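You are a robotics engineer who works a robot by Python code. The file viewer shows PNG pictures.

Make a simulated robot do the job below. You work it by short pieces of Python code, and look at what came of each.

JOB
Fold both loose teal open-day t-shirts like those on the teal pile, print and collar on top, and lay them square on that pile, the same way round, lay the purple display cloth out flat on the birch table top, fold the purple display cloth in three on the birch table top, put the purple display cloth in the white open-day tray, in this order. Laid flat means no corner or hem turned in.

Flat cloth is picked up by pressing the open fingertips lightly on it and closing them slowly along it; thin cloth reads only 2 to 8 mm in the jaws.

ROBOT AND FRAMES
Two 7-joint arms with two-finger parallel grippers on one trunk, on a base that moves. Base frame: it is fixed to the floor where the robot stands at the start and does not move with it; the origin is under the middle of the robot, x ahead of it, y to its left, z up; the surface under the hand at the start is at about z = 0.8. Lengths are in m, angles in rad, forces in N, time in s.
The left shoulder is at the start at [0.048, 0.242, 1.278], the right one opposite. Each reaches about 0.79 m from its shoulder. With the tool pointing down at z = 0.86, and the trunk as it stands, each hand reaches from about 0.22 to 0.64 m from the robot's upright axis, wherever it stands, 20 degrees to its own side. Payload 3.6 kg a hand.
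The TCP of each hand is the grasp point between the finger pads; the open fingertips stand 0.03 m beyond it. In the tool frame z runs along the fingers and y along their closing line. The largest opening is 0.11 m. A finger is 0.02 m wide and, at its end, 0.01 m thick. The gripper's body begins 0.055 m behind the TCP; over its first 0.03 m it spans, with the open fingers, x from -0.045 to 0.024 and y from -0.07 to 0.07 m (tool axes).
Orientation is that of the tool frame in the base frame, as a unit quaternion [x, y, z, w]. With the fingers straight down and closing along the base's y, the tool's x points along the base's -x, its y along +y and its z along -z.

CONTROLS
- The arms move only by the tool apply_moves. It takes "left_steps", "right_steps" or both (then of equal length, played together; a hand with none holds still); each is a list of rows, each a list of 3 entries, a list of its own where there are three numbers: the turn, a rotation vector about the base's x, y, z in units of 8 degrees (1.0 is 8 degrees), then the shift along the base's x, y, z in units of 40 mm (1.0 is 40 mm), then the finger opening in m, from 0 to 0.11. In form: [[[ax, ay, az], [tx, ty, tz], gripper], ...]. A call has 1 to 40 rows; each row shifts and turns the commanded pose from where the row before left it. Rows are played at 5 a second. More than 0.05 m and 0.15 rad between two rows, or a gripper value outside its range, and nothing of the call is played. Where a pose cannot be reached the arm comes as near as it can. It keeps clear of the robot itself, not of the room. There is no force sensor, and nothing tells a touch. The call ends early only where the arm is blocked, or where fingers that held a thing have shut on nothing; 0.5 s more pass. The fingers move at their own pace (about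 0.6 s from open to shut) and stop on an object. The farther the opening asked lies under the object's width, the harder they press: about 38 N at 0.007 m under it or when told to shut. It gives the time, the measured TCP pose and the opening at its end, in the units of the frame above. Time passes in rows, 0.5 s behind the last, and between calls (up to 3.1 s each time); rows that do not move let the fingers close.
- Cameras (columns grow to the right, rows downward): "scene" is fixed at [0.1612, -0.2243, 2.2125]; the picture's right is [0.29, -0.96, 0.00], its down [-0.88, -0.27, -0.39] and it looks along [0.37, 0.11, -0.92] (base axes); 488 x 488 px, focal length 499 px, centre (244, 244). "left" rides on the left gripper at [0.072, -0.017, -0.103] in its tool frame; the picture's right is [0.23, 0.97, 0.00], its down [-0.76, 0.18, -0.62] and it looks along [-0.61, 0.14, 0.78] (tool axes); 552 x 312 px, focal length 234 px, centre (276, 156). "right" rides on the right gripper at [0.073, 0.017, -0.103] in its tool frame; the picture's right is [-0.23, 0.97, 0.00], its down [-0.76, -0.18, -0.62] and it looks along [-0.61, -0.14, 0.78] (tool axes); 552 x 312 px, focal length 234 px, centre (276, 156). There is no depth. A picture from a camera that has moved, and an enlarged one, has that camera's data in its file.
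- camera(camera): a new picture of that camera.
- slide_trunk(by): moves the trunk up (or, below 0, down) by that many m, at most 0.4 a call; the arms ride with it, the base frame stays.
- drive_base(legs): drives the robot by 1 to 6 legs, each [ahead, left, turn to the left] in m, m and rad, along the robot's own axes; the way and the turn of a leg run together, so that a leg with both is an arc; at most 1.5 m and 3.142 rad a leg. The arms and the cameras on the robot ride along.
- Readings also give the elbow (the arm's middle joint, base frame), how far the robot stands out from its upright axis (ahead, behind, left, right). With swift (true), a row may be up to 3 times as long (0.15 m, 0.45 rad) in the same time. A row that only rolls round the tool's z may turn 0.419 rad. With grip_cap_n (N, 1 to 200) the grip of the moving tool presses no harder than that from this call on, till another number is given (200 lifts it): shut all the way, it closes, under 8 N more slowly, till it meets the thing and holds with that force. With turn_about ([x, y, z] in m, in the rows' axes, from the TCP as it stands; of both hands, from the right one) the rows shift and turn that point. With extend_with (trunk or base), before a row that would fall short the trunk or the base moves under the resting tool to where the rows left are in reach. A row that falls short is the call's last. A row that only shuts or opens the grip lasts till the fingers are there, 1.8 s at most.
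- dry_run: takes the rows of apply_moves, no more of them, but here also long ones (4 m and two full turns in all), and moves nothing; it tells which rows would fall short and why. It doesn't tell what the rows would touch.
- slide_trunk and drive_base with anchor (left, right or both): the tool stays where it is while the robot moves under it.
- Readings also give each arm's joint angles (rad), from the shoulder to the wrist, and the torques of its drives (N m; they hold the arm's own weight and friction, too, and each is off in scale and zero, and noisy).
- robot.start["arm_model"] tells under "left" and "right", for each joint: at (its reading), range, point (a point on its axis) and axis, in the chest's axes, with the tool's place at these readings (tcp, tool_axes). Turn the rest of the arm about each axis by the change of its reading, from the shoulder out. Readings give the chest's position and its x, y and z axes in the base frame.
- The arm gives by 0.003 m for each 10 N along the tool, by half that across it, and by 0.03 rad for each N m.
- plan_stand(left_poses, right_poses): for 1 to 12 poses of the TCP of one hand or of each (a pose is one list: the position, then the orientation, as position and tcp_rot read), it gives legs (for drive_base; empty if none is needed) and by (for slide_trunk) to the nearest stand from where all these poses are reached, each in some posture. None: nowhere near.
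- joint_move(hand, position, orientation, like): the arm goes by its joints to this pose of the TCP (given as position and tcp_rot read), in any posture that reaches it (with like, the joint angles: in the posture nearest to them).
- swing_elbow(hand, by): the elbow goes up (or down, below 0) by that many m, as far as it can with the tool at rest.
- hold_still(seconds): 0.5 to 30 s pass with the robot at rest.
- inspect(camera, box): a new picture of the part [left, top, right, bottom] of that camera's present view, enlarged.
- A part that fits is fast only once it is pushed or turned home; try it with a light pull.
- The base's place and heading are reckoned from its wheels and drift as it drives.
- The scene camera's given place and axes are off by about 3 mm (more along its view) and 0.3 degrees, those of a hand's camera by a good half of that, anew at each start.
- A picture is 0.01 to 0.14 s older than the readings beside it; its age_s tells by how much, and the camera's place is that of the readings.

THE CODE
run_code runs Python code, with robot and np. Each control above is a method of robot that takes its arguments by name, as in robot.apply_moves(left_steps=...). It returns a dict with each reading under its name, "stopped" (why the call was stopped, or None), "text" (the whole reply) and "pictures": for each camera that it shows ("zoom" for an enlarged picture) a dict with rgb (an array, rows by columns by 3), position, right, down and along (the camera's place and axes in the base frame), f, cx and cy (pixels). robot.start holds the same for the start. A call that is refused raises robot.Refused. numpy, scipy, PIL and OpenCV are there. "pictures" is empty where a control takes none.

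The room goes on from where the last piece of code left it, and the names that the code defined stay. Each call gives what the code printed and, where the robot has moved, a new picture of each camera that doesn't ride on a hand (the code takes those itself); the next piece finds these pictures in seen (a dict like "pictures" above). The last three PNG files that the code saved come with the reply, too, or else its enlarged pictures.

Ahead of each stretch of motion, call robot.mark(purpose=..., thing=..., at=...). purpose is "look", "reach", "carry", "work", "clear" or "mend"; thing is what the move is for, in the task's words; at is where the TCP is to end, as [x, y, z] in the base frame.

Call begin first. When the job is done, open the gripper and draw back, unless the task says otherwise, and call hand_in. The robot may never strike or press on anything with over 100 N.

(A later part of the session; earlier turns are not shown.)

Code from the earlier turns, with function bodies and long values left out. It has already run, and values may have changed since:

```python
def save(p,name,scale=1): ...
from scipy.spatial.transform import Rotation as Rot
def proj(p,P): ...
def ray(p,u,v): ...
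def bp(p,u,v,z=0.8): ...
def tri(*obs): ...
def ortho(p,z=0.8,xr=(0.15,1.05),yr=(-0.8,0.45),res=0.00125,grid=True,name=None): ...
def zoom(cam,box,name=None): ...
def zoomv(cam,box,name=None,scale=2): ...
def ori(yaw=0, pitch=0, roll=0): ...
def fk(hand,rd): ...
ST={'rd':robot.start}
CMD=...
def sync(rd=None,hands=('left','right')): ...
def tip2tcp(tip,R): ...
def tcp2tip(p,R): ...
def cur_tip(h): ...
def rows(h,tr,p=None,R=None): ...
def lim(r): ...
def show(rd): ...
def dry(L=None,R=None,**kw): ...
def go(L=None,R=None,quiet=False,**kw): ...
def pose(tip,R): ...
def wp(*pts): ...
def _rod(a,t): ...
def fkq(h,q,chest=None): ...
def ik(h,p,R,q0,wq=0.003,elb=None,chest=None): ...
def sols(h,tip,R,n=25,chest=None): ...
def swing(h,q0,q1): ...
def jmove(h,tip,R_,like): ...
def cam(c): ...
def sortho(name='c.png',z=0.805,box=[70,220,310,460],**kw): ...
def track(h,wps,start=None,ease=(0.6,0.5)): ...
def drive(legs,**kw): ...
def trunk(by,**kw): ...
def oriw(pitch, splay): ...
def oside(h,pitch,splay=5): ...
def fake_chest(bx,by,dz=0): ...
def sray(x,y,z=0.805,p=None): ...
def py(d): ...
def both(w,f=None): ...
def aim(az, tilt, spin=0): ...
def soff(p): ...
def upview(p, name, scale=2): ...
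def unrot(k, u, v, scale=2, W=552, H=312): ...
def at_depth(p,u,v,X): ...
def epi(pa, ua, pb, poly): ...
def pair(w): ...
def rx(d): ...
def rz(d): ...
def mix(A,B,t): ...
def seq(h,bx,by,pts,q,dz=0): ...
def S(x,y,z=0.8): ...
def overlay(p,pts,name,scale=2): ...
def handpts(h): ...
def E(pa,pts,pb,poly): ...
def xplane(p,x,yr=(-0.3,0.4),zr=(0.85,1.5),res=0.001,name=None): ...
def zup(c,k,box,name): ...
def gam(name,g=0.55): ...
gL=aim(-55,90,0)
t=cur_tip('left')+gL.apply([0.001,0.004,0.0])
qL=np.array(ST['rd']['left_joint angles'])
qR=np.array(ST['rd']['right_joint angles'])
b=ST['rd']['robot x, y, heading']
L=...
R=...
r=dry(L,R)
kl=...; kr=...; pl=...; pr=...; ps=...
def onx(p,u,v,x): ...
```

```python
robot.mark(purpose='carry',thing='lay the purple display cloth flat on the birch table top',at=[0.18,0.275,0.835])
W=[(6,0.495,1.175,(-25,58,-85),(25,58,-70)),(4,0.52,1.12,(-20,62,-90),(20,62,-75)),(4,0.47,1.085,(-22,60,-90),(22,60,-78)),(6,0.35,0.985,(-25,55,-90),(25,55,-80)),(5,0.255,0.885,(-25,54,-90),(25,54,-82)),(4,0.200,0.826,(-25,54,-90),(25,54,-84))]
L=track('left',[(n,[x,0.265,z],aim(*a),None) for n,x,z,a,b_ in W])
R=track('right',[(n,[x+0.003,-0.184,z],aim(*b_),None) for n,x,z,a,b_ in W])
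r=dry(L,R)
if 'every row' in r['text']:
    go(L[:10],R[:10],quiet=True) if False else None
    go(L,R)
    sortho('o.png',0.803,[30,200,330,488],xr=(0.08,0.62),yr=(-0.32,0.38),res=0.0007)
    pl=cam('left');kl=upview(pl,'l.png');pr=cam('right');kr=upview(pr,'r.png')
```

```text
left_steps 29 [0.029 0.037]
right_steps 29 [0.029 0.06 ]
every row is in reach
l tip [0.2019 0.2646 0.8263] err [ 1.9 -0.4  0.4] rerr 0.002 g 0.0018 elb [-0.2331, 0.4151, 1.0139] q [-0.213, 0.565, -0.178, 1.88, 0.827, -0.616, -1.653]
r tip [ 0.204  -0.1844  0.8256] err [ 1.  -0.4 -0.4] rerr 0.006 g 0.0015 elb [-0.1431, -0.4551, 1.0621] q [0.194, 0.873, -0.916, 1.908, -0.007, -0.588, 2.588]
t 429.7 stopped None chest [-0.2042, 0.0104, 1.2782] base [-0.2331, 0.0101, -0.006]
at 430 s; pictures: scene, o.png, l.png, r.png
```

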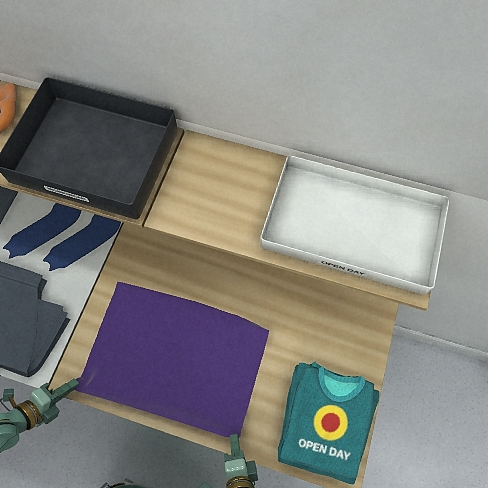

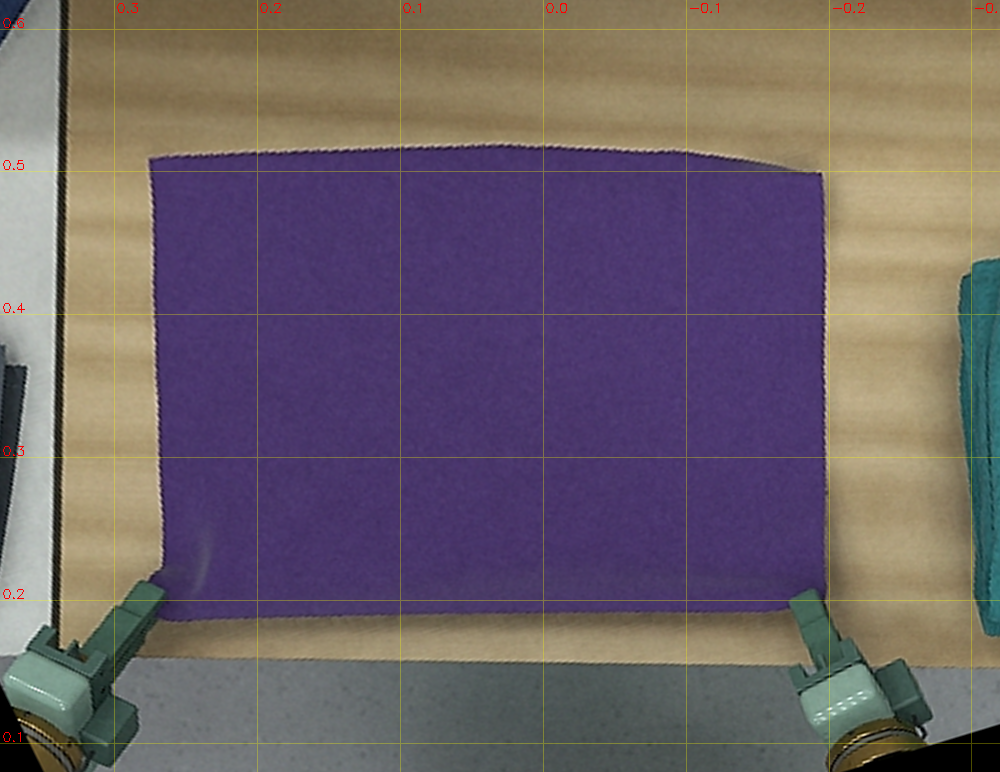

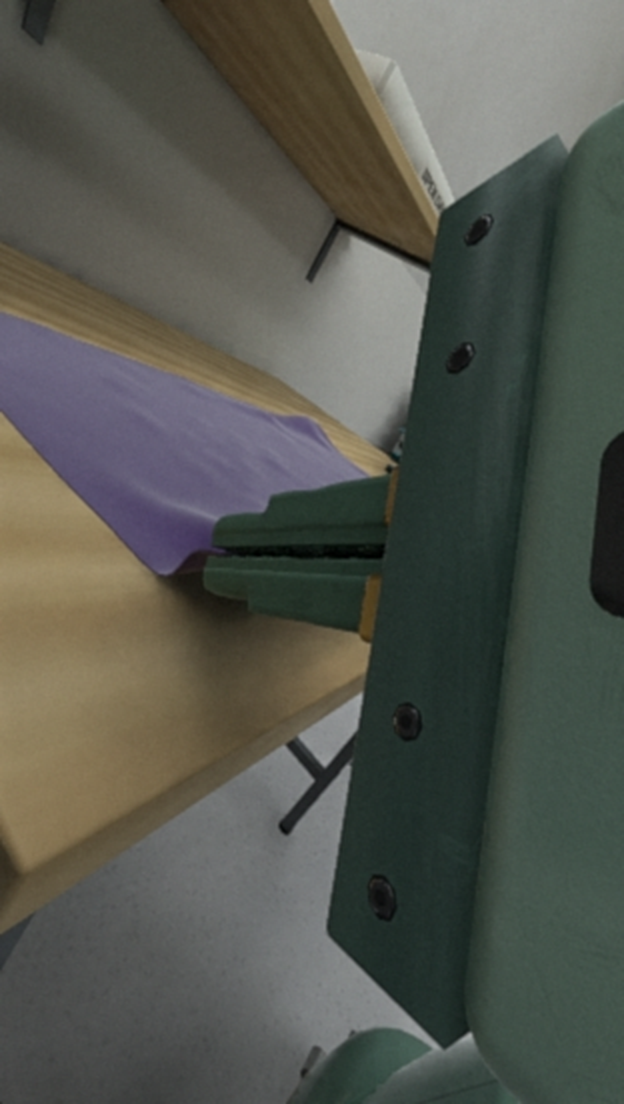

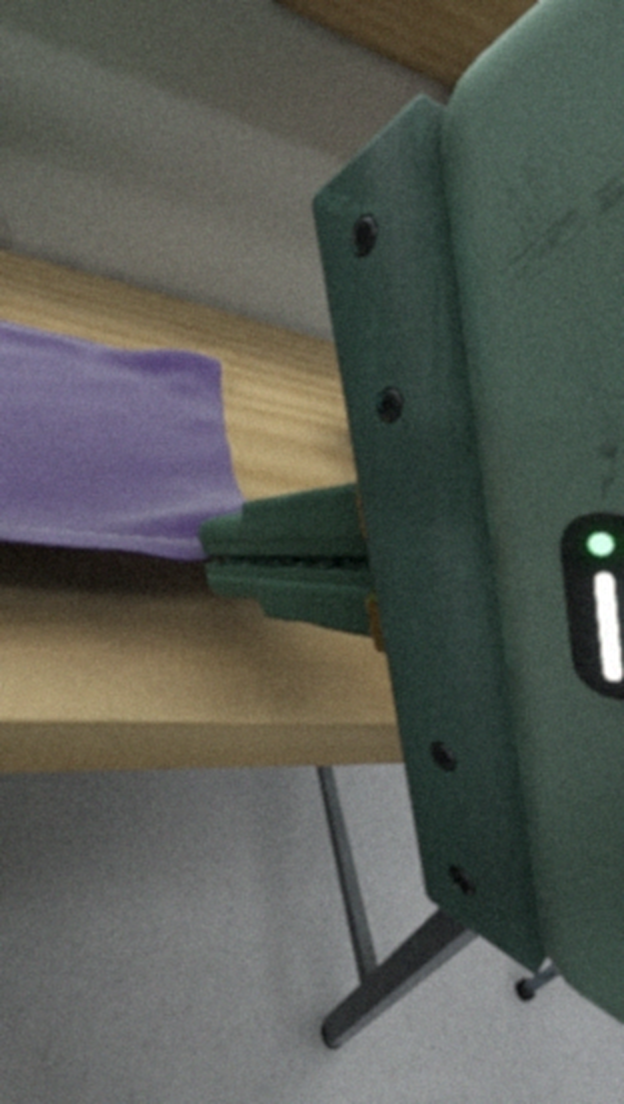

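```python
sortho('o.png',0.803,[225,295,285,355],xr=(0.44,0.56),yr=(-0.24,-0.06),res=0.0002)
z1=zup('right',kr,(60,290,280,450),'r.png')
z2=zup('left',kl,(230,370,380,490),'l.png')
```

```text
at 430 s; pictures: o.png, r.png, l.png
```

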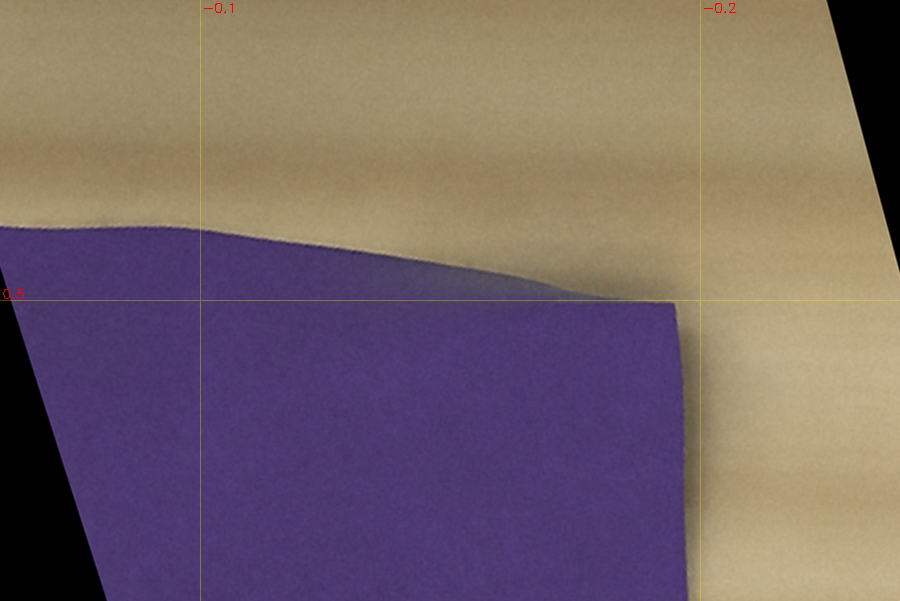

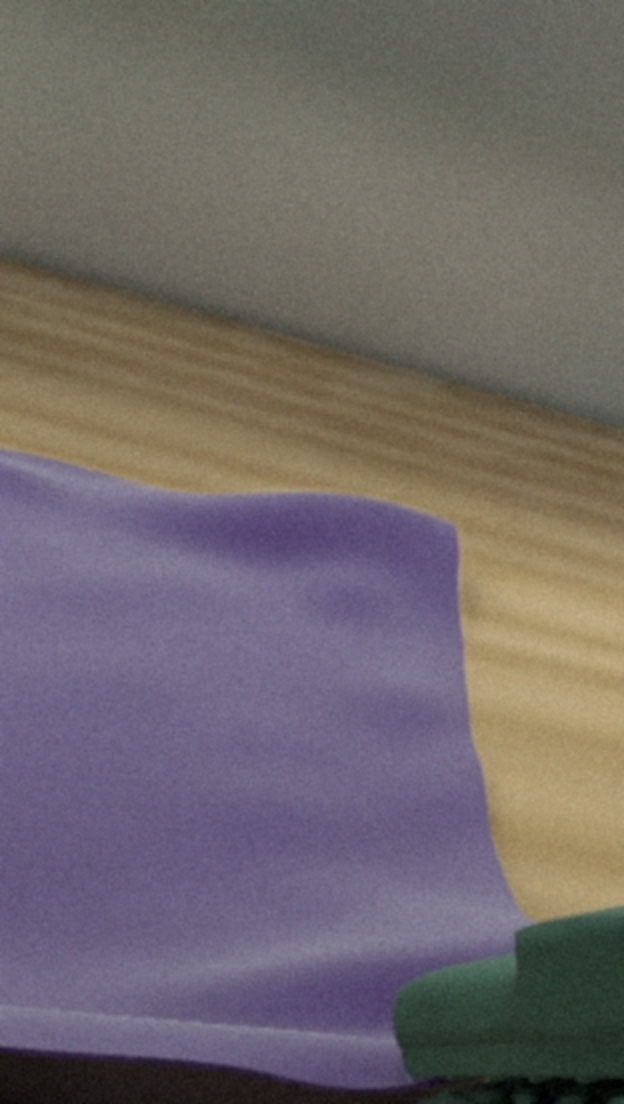

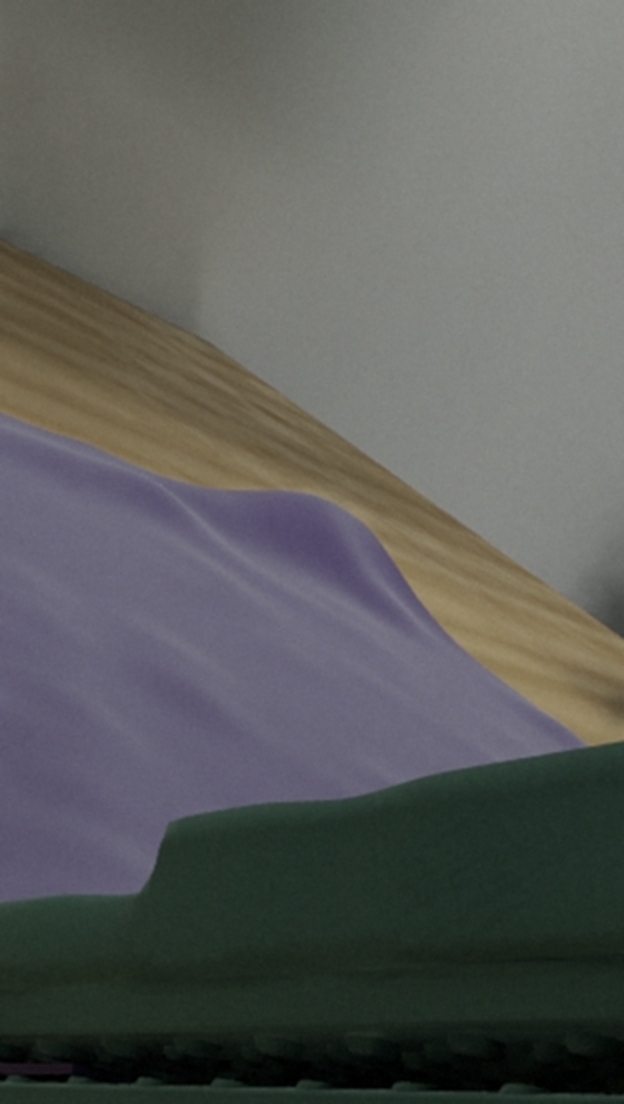

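```python
robot.mark(purpose='mend',thing='tucked far corner of the purple display cloth',at=[0.16,0.275,0.835])
L=track('left',[(3,[0.187,0.265,0.819],None,None)])
R=track('right',[(3,[0.183,-0.184,0.819],None,None)])
go(L,R)
sortho('o.png',0.803,[30,200,330,488],xr=(0.08,0.62),yr=(-0.32,0.38),res=0.0007)
z1=zup('right',kr,(60,290,280,450),'r.png')
```

```text
l tip [0.1888 0.2645 0.8194] err [ 1.8 -0.5  0.4] rerr 0.002 g 0.0018 elb [-0.2447, 0.4119, 1.014] q [-0.258, 0.552, -0.162, 1.887, 0.831, -0.588, -1.696]
r tip [ 0.1837 -0.1852  0.8183] err [ 0.7 -1.2 -0.7] rerr 0.006 g 0.0015 elb [-0.1661, -0.4531, 1.0558] q [0.08, 0.855, -0.838, 1.93, -0.049, -0.572, 2.552]
t 430.9 stopped None chest [-0.2043, 0.0104, 1.2784] base [-0.2331, 0.0101, -0.006]
at 431 s; pictures: scene, o.png, r.png
```

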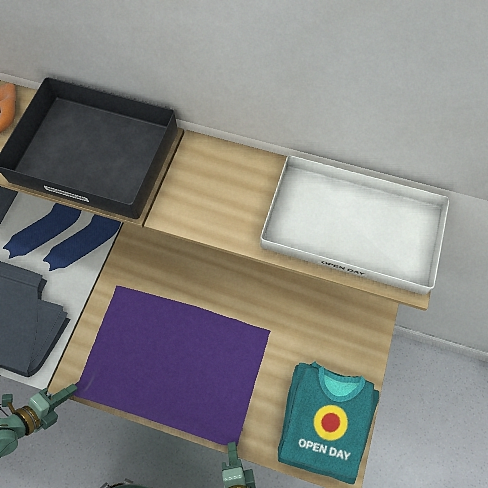

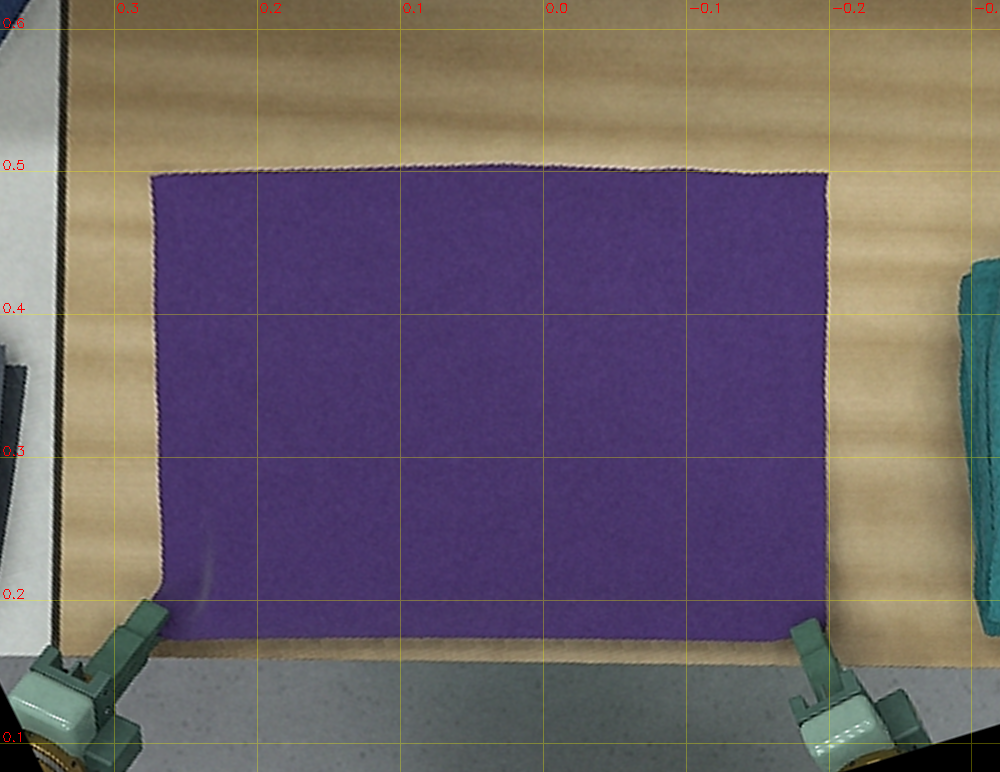

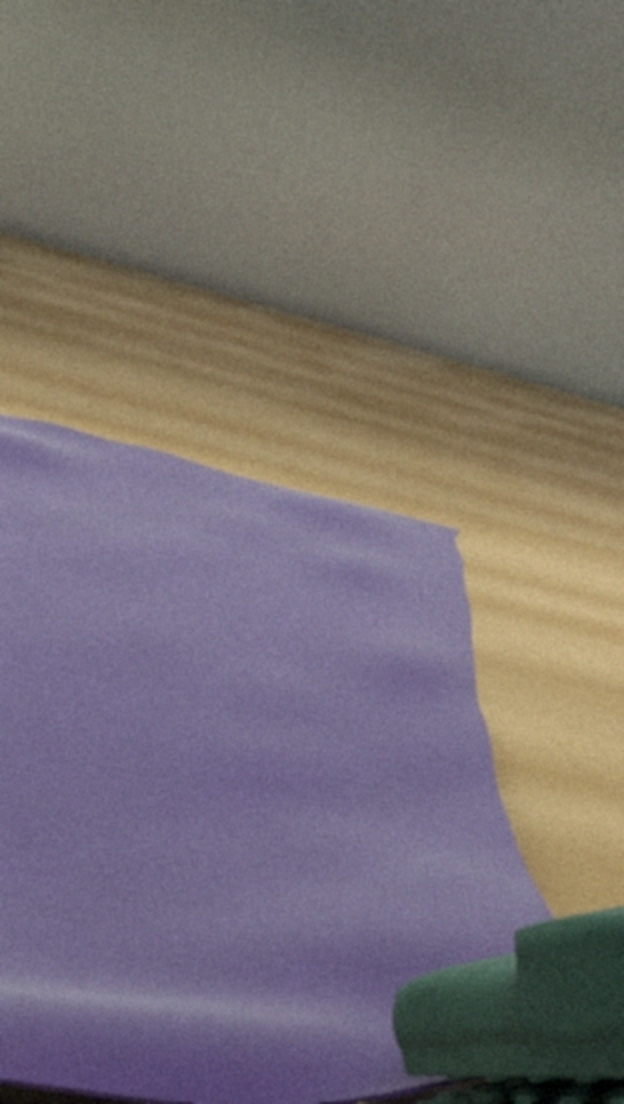

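```python
robot.mark(purpose='clear',thing='purple display cloth laid flat',at=[0.11,0.30,0.89])
L=track('left',[(3,[0.188,0.265,0.825],None,0.02),(4,[0.148,0.284,0.830],None,0.024),(3,[0.13,0.29,0.875],aim(-25,48,-80),0.03)])
R=track('right',[(3,[0.184,-0.184,0.825],None,0.02),(4,[0.144,-0.20,0.830],None,0.024),(3,[0.13,-0.20,0.875],aim(25,48,-72),0.03)])
r=dry(L,R)
if 'every row' in r['text']:
    go(L,R)
    ST['rd']=robot.hold_still(seconds=2)
    sortho('o.png',0.802,[30,200,330,488],xr=(0.08,0.62),yr=(-0.32,0.38),res=0.0007)
    pl=cam('left');kl=upview(pl,'l.png');pr=cam('right');kr=upview(pr,'r.png')
```

```text
left_steps 10 [0.021 0.068]
right_steps 10 [0.021 0.078]
every row is in reach
l tip [0.1315 0.2903 0.8749] err [ 1.5  0.3 -0.2] rerr 0.001 g 0.0298 elb [-0.2959, 0.433, 1.047] q [-0.489, 0.611, 0.058, 2.208, 0.904, -0.866, -1.354]
r tip [ 0.1303 -0.2004  0.8745] err [ 0.4 -0.5 -0.5] rerr 0.003 g 0.0307 elb [-0.1731, -0.4971, 1.112] q [0.037, 1.086, -0.846, 2.269, 0.145, -0.836, 2.449]
t 434.0 stopped None chest [-0.2042, 0.0104, 1.2782] base [-0.2331, 0.0101, -0.006]
at 436 s; pictures: scene, o.png, l.png, r.png
```

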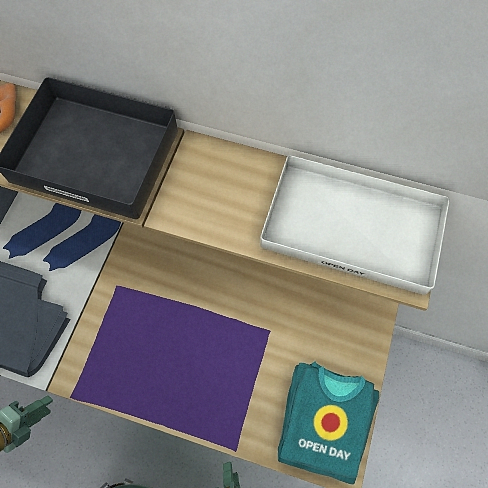

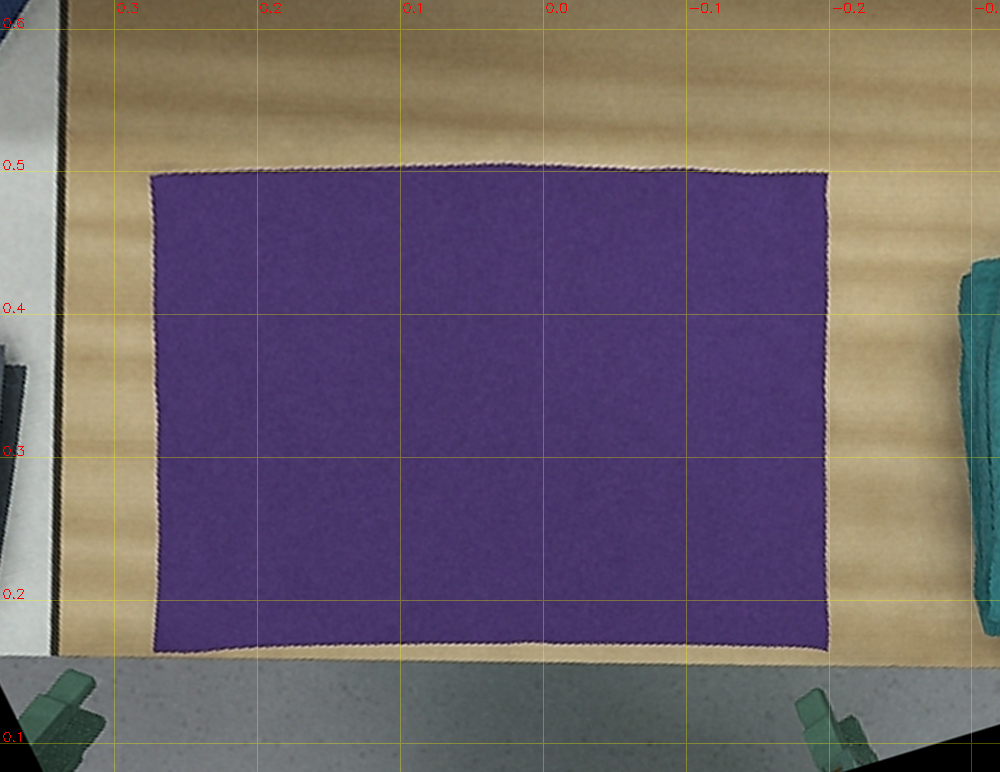

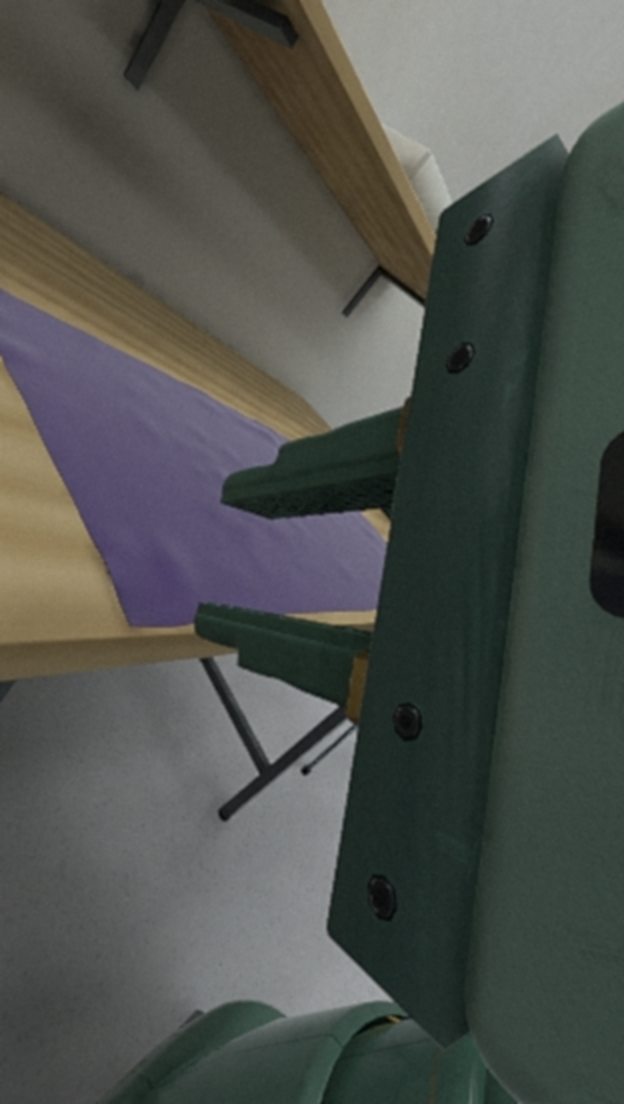

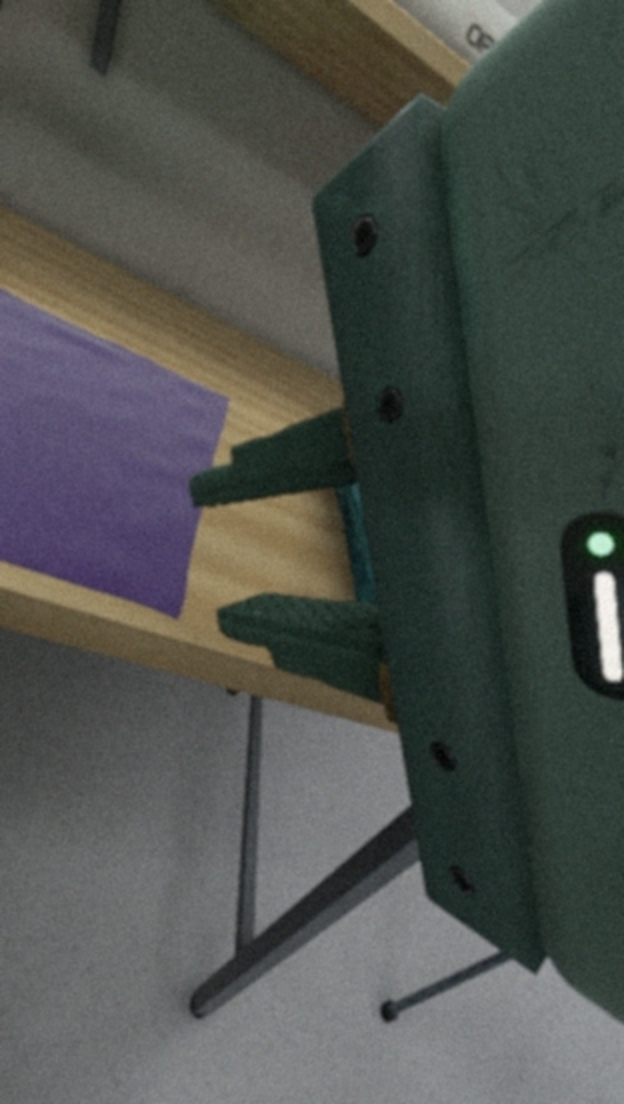

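```python
def chest_at(bx,by,th):
    rd=dict(ST['rd']);b=rd['robot x, y, heading'];c=np.array(rd['chest position'],float);A=np.array(rd['chest axes'])
    Rz=Rot.from_euler('z',th-b[2]);rd['chest position']=Rz.apply(c-[b[0],b[1],0])+[bx,by,0];rd['chest axes']=Rz.apply(A);return rd
def seq2(h,pts,q):
    for (bx,by,th),tip,R_ in pts:
        ch=chest_at(bx,by,np.radians(th));q,e=ik(h,tip2tcp(tip,R_),R_,q,chest=ch);a,b,P,ax=fkq(h,q,ch)
        print(h[0],(bx,by,th),np.round(tip,3),'e %.4f'%e,q.round(2),'elb',P[3].round(2),'wr',P[5].round(2),'d %.3f'%np.linalg.norm(P[5]-P[1]))
    return q
qL=np.array([1.0,0.3,-1.0,1.3,1.0,-1.3,0.]);qR=np.array([1.0,0.3,-1.2,1.5,1.2,-1.3,1.0])
for bx,th in((-0.07,0),(-0.07,-12)):
    print('---',bx,th)
    B1=(bx,0.10,th);B2=(bx,-0.05,th);B3=(bx,-0.13,th);B4=(bx,0.02,th)
    seq2('left',[(B1,[0.475,0.262,0.807],ori(0,32,0)),(B1,[0.475,0.19,0.93],ori(0,35,10)),(B2,[0.475,-0.03,0.82],ori(0,38,30)),(B2,[0.475,-0.07,0.82],ori(0,40,15)),(B3,[0.475,-0.188,0.807],ori(0,38,0)),(B4,[0.475,0.105,0.82],ori(0,30,-40))],qL)
    seq2('right',[(B1,[0.19,0.262,0.802],ori(0,0,0)),(B1,[0.19,0.19,0.93],ori(0,0,15)),(B2,[0.19,-0.03,0.82],ori(0,0,40)),(B3,[0.19,-0.188,0.802],ori(0,0,0)),(B4,[0.19,0.105,0.82],ori(0,0,-25)),(B4,[0.19,0.145,0.82],ori(0,0,-10))],qR)
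```

```text
--- -0.07 0
l (-0.07, 0.1, 0) [0.475 0.262 0.807] e 0.0000 [ 0.52  0.35 -0.78  1.49  0.57 -1.37  1.14] elb [0.12 0.43 1.01] wr [0.36 0.26 0.99] d 0.482
l (-0.07, 0.1, 0) [0.475 0.19  0.93 ] e 0.0000 [ 0.67  0.16 -0.84  1.66  0.65 -2.    1.4 ] elb [0.17 0.37 1.03] wr [0.35 0.16 1.11] d 0.448
l (-0.07, -0.05, 0) [ 0.475 -0.03   0.82 ] e 0.0000 [ 0.76 -0.18 -1.2   0.89  0.28 -1.73  1.49] elb [0.18 0.11 1.05] wr [ 0.34 -0.12  0.97] d 0.566
l (-0.07, -0.05, 0) [ 0.475 -0.07   0.82 ] e 0.0000 [ 0.75 -0.15 -1.19  1.    0.29 -1.56  1.55] elb [0.18 0.12 1.04] wr [ 0.33 -0.11  0.98] d 0.554
l (-0.07, -0.13, 0) [ 0.475 -0.188  0.807] e 0.0000 [ 0.75 -0.14 -1.17  0.99  0.31 -1.32  1.56] elb [0.18 0.04 1.04] wr [ 0.34 -0.19  0.98] d 0.556
l (-0.07, 0.02, 0) [0.475 0.105 0.82 ] e 0.0000 [ 0.64  0.51 -1.02  1.39  1.1  -0.62  0.95] elb [0.14 0.39 1.04] wr [0.36 0.23 0.97] d 0.498
r (-0.07, 0.1, 0) [0.19  0.262 0.802] e 0.0000 [ 0.72 -0.29 -1.51  1.25  1.24 -1.92  2.12] elb [ 0.15 -0.02  1.04] wr [0.19 0.26 1.02] d 0.521
r (-0.07, 0.1, 0) [0.19 0.19 0.93] e 0.0000 [ 0.87  0.1  -1.39  2.01  1.52 -2.05  2.39] elb [ 0.21 -0.14  1.06] wr [0.19 0.13 1.14] d 0.371
r (-0.07, -0.05, 0) [ 0.19 -0.03  0.82] e 0.0000 [ 0.49  0.6  -1.31  1.99  1.05 -0.99  1.46] elb [ 0.1  -0.44  1.03] wr [ 0.19 -0.17  0.99] d 0.377
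r (-0.07, -0.13, 0) [ 0.19  -0.188  0.802] e 0.0000 [ 0.76  0.43 -1.56  1.98  1.29 -1.9   2.16] elb [ 0.17 -0.48  1.05] wr [ 0.19 -0.19  1.02] d 0.378
r (-0.07, 0.02, 0) [0.19  0.105 0.82 ] e 0.0000 [ 0.89 -0.35 -1.71  1.15  1.77 -2.38  2.51] elb [ 0.18 -0.09  1.08] wr [0.19 0.2  1.02] d 0.535
r (-0.07, 0.02, 0) [0.19  0.145 0.82 ] e 0.0000 [ 0.86 -0.29 -1.63  1.29  1.53 -2.11  2.34] elb [ 0.18 -0.1   1.07] wr [0.19 0.18 1.04] d 0.515
--- -0.07 -12
l (-0.07, 0.1, -12) [0.475 0.262 0.807] e 0.0000 [ 0.32  0.55 -0.61  1.69  0.57 -1.41  1.27] elb [0.14 0.45 1.02] wr [0.36 0.26 0.99] d 0.441
l (-0.07, 0.1, -12) [0.475 0.19  0.93 ] e 0.0000 [ 0.48  0.3  -0.62  1.88  0.66 -2.13  1.46] elb [0.18 0.37 1.01] wr [0.35 0.16 1.11] d 0.401
l (-0.07, -0.05, -12) [ 0.475 -0.03   0.82 ] e 0.0000 [ 0.63  0.04 -1.01  1.2   0.29 -1.93  1.56] elb [0.2  0.13 1.02] wr [ 0.34 -0.12  0.97] d 0.528
l (-0.07, -0.05, -12) [ 0.475 -0.07   0.82 ] e 0.0000 [ 0.62  0.07 -1.01  1.29  0.29 -1.74  1.62] elb [0.2  0.14 1.02] wr [ 0.33 -0.11  0.98] d 0.515
l (-0.07, -0.13, -12) [ 0.475 -0.188  0.807] e 0.0000 [ 0.62  0.08 -1.    1.28  0.31 -1.49  1.65] elb [0.2  0.06 1.02] wr [ 0.34 -0.19  0.98] d 0.517
l (-0.07, 0.02, -12) [0.475 0.105 0.82 ] e 0.0000 [ 0.49  0.78 -0.96  1.6   0.87 -0.52  1.26] elb [0.18 0.42 1.07] wr [0.37 0.23 0.97] d 0.460
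r (-0.07, 0.1, -12) [0.19  0.262 0.802] e 0.0138 [ 0.67 -0.39 -1.57  1.18  1.18 -1.84  1.95] elb [ 0.11 -0.03  1.05] wr [0.19 0.24 1.02] d 0.532
r (-0.07, 0.1, -12) [0.19 0.19 0.93] e 0.0000 [ 0.87 -0.07 -1.43  1.86  1.53 -2.03  2.21] elb [ 0.16 -0.14  1.06] wr [0.19 0.13 1.14] d 0.406
r (-0.07, -0.05, -12) [ 0.19 -0.03  0.82] e 0.0000 [ 0.5   0.4  -1.27  1.85  1.22 -1.17  1.26] elb [ 0.04 -0.42  1.01] wr [ 0.19 -0.17  0.99] d 0.409
r (-0.07, -0.13, -12) [ 0.19  -0.188  0.802] e 0.0000 [ 0.73  0.25 -1.51  1.84  1.32 -1.97  1.98] elb [ 0.1  -0.46  1.03] wr [ 0.19 -0.19  1.02] d 0.411
r (-0.07, 0.02, -12) [0.19  0.105 0.82 ] e 0.0257 [ 0.67 -0.39 -1.57  1.2   1.48 -2.5   2.33] elb [ 0.11 -0.11  1.05] wr [0.18 0.17 1.03] d 0.529
r (-0.07, 0.02, -12) [0.19  0.145 0.82 ] e 0.0140 [ 0.7  -0.39 -1.57  1.22  1.34 -2.15  2.13] elb [ 0.12 -0.12  1.05] wr [0.19 0.16 1.04] d 0.525
at 436 s; pictures: none, as the robot has not moved
```

```python
robot.mark(purpose='reach',thing='left edge of the purple display cloth',at=[0.46,0.262,0.833])
fL=ori(0,32,0);fR=ori(0,-8,0)
L=track('left',[(7,[0.24,0.25,0.89],mix(CMD['left']['R'],fL,0.55),0.035),(7,[0.297,0.172,0.87],fL,0.036)])
R=track('right',[(7,[0.09,-0.02,0.89],mix(CMD['right']['R'],fR,0.6),0.035),(7,[0.014,0.172,0.87],fR,0.036)])
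r=dry(L,R)
```

```text
left_steps 14 [0.02  0.139]
right_steps 14 [0.035 0.105]
every row is in reach
at 436 s; pictures: scene
```

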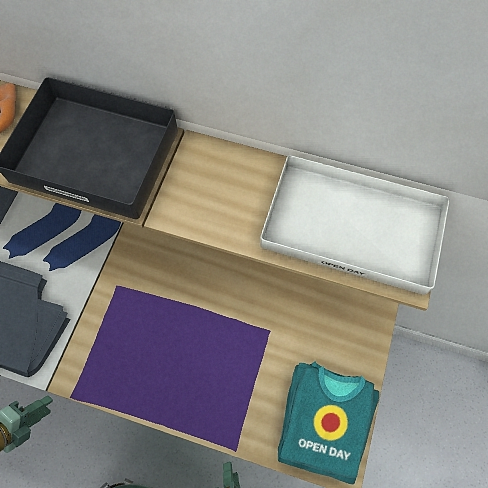

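```python
go(L,R)
drive([[0.177,0.091,0.006]])
pl=cam('left');save(pl,'l.png',2);pr=cam('right');save(pr,'r.png',2)
sortho('o.png',0.802,[0,200,300,488],xr=(0.08,0.62),yr=(-0.25,0.45),res=0.0007)
```

```text
l tip [0.2987 0.1718 0.8703] err [ 1.8 -0.2  0.4] rerr 0.006 g 0.0358 elb [-0.044, 0.347, 1.014] q [0.49, 0.367, -0.677, 1.724, 0.691, -1.656, 1.197]
r tip [0.0146 0.1716 0.87  ] err [ 0.6 -0.4 -0. ] rerr 0.004 g 0.0365 elb [0.008, -0.114, 1.0599] q [0.789, -0.291, -1.403, 1.374, 1.576, -2.185, 2.293]
t 440.8 stopped None chest [-0.2042, 0.0106, 1.2788] base [-0.2331, 0.0101, -0.006]
l tip [0.4733 0.2623 0.8702] err [0. 0. 0.] rerr 0.000 g 0.0358 elb [0.1309, 0.4371, 1.014] q [0.49, 0.368, -0.677, 1.724, 0.691, -1.655, 1.197]
r tip [0.1897 0.2609 0.8699] err [0. 0. 0.] rerr 0.000 g 0.0365 elb [0.207, -0.0292, 1.082] q [0.911, -0.276, -1.524, 1.375, 1.642, -2.03, 2.286]
t 444.3 stopped None chest [-0.0294, 0.1, 1.2792] base [-0.0575, 0.1014, -0.001]
at 444 s; pictures: scene, l.png, r.png, o.png
```

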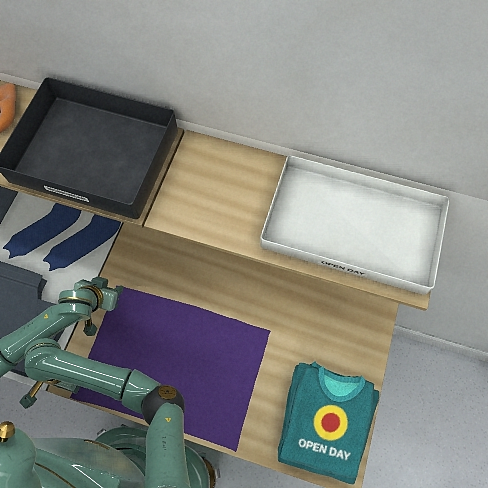

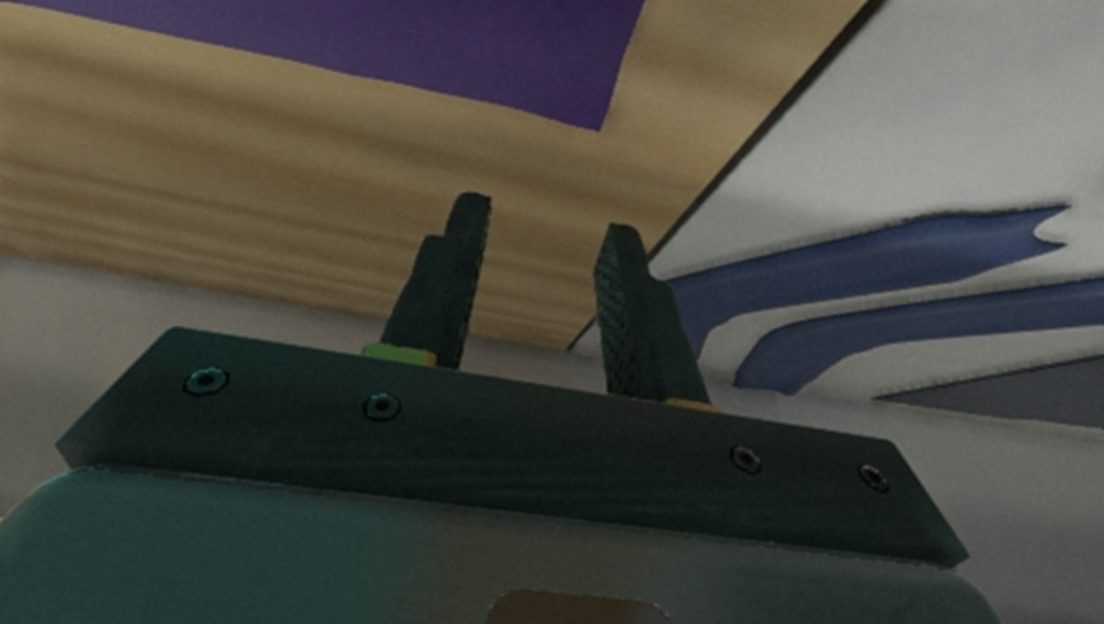

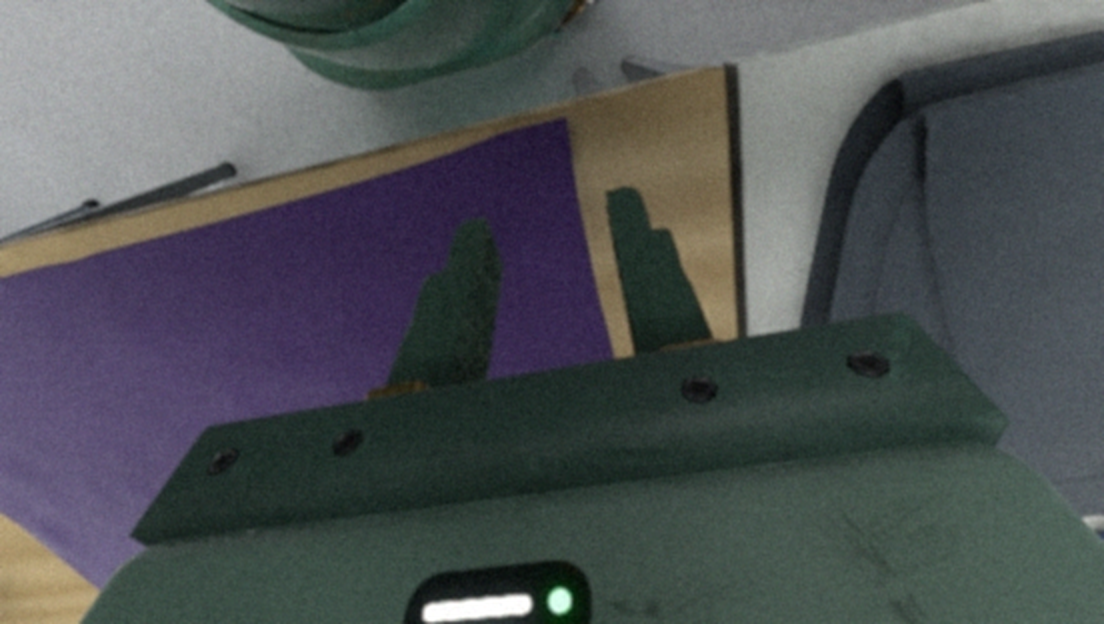

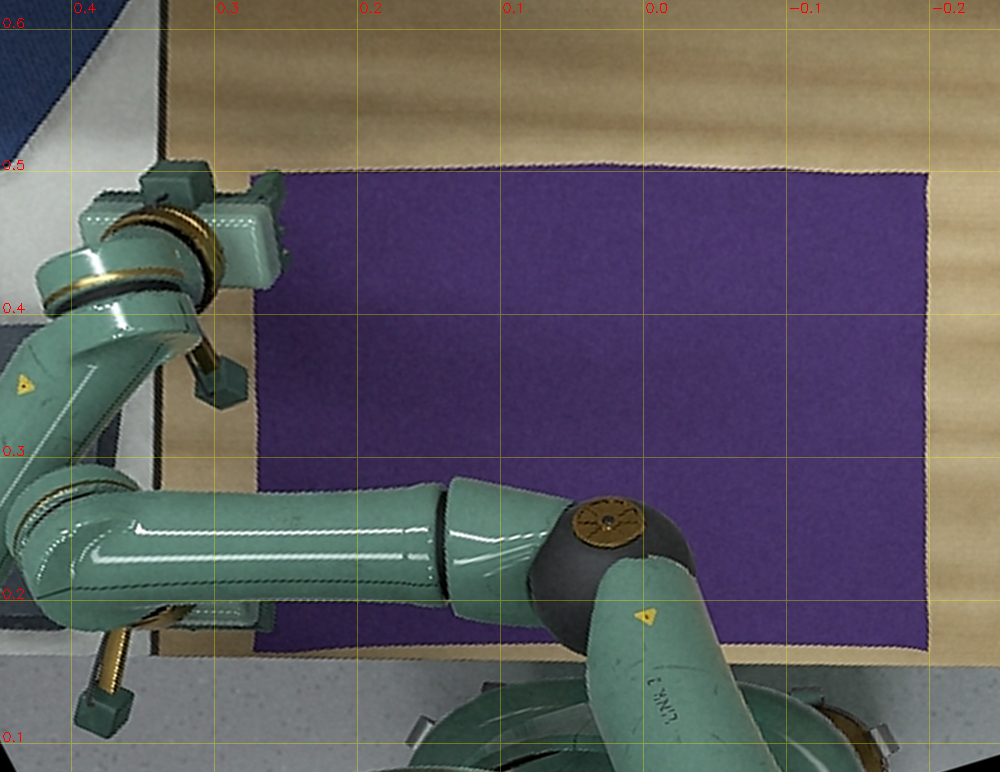

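```python
print('L corner',bp(pl,600/2,130/2,0.801).round(4),bp(pl,643/2,2/2,0.801).round(4))
print('R corner',bp(pr,566/2,118/2,0.801).round(4),bp(pr,600/2,300/2,0.801).round(4),'table edge',bp(pr,560/2,102/2,0.80).round(4))
```

```text
L corner [0.499  0.2803 0.801 ] [0.4411 0.2771 0.801 ]
R corner [0.1659 0.2705 0.801 ] [0.2554 0.2696 0.801 ] table edge [0.1594 0.2693 0.8   ]
at 444 s; pictures: none, as the robot has not moved
```

```python
L=track('left',[(4,[0.476,0.2635,0.815],fL,0.028),(2,[0.476,0.2635,0.8042],fL,0.028)])
R=track('right',[(4,[0.188,0.2545,0.811],fR,0.028),(2,[0.188,0.2545,0.8002],fR,0.028)])
r=dry(L,R)
if 'every row' in r['text']:
    go(L,R)
    pl=cam('left');save(pl,'l.png',2);pr=cam('right');save(pr,'r.png',2)
```

```text
left_steps 6 [0.016 0.001]
right_steps 6 [0.017 0.002]
every row is in reach
l tip [0.4759 0.2639 0.8054] err [-0.2  0.3  1.2] rerr 0.006 g 0.0279 elb [0.1229, 0.431, 1.0079] q [0.464, 0.353, -0.74, 1.534, 0.536, -1.384, 1.127]
r tip [0.1879 0.2545 0.8   ] err [-0.2  0.1 -0.2] rerr 0.005 g 0.0266 elb [0.1829, -0.0301, 1.0569] q [0.796, -0.272, -1.567, 1.218, 1.438, -1.841, 2.093]
t 446.3 stopped None chest [-0.0296, 0.1, 1.2792] base [-0.0577, 0.1013, -0.001]
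at 446 s; pictures: scene, l.png, r.png
```

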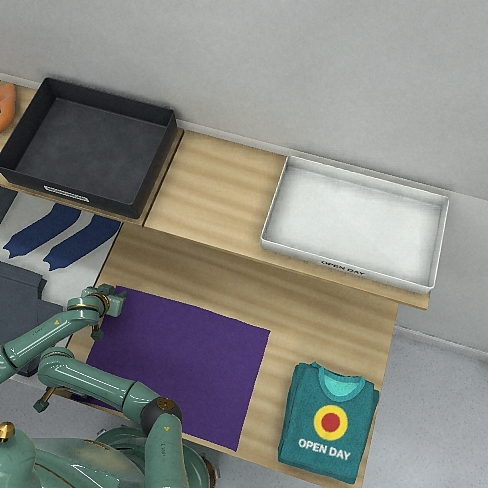

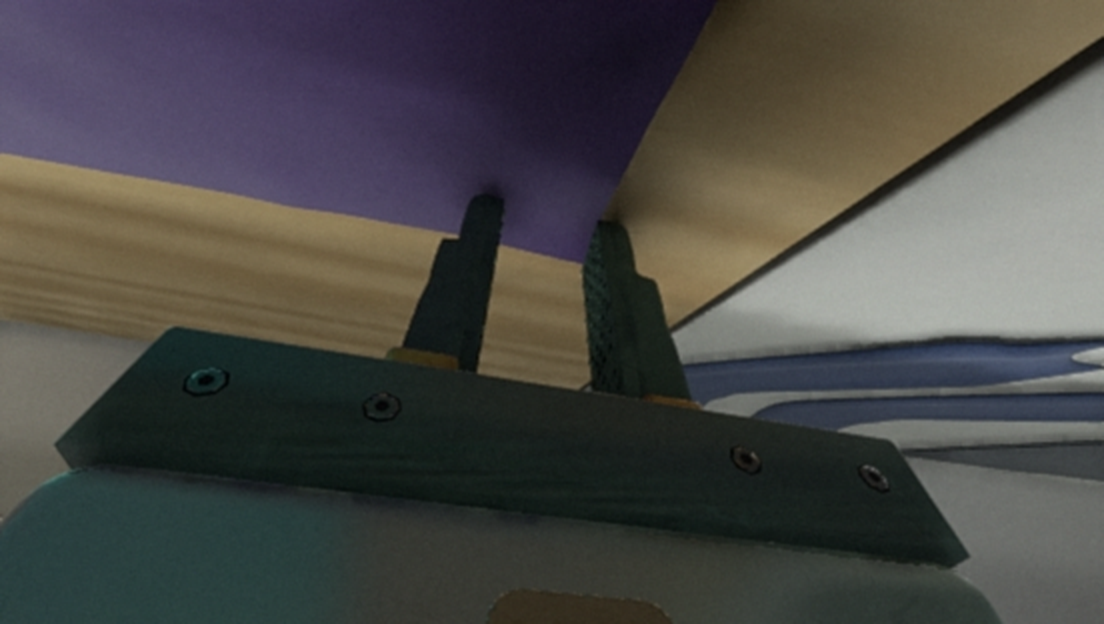

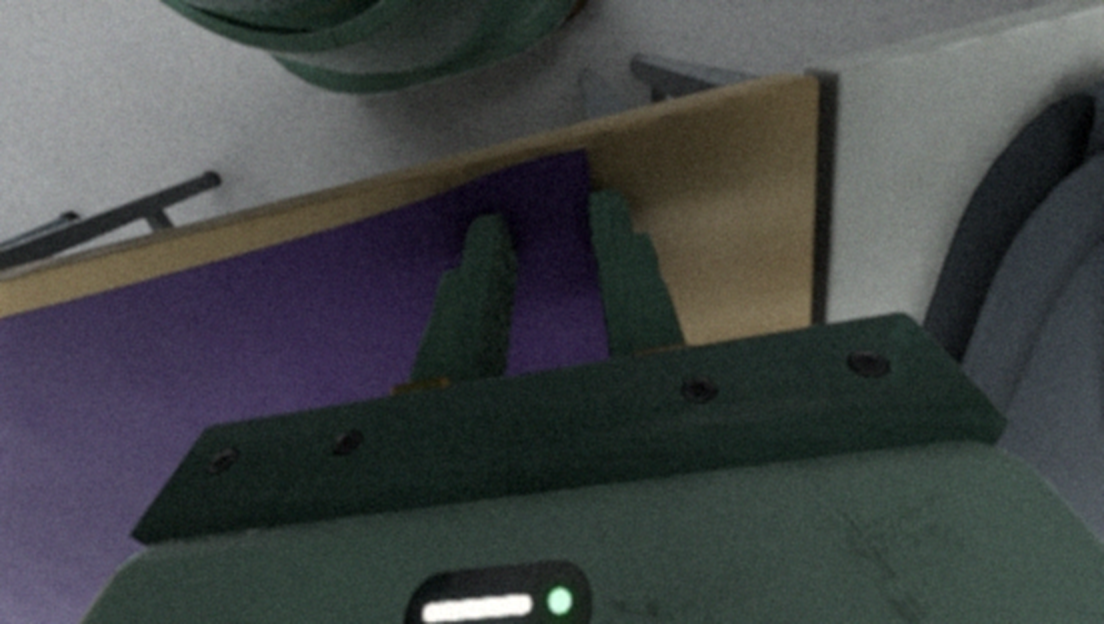

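```python
L=track('left',[(1,[0.476,0.262,0.8030],fL,0.028)])
R=track('right',[(1,[0.188,0.253,0.7972],fR,0.028)])
rd=go(L,R)
ez=[rd[h+'_position'][2]-CMD[h]['p'][2] for h in('left','right')];print(ez)
if min(ez)>0.001:
    robot.mark(purpose='work',thing='fold the left third of the purple display cloth',at=[0.46,-0.02,0.84])
    L=track('left',[(7,[0.476,0.253,0.8030],fL,0.0),(1,None,None,0.0)])
    R=track('right',[(7,[0.188,0.244,0.7972],fR,0.0),(1,None,None,0.0)])
    go(L,R)
    pl=cam('left');save(pl,'l.png',2);pr=cam('right');save(pr,'r.png',2)
```

```text
l tip [0.4761 0.2623 0.8051] err [-0.   0.2  2.1] rerr 0.009 g 0.0279 elb [0.124, 0.4301, 1.008] q [0.464, 0.349, -0.742, 1.531, 0.529, -1.382, 1.131]
r tip [0.1877 0.2544 0.7998] err [-0.4  1.4  2.6] rerr 0.004 g 0.0265 elb [0.183, -0.031, 1.057] q [0.794, -0.271, -1.567, 1.22, 1.435, -1.84, 2.089]
t 446.8 stopped None chest [-0.0301, 0.1, 1.2793] base [-0.0577, 0.1013, -0.001]
[np.float64(0.0020585571153072246), np.float64(0.002591957937752909)]
l tip [0.4758 0.2531 0.8052] err [-0.2  0.   2.2] rerr 0.005 g 0.0018 elb [0.125, 0.422, 1.0069] q [0.469, 0.325, -0.744, 1.52, 0.524, -1.398, 1.143]
r tip [0.1879 0.2452 0.8   ] err [0.  1.1 2.8] rerr 0.004 g 0.002 elb [0.1852, -0.0402, 1.055] q [0.796, -0.237, -1.566, 1.26, 1.447, -1.848, 2.098]
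t 449.1 stopped None chest [-0.0301, 0.0999, 1.2791] base [-0.0577, 0.1013, -0.001]
at 449 s; pictures: scene, l.png, r.png
```

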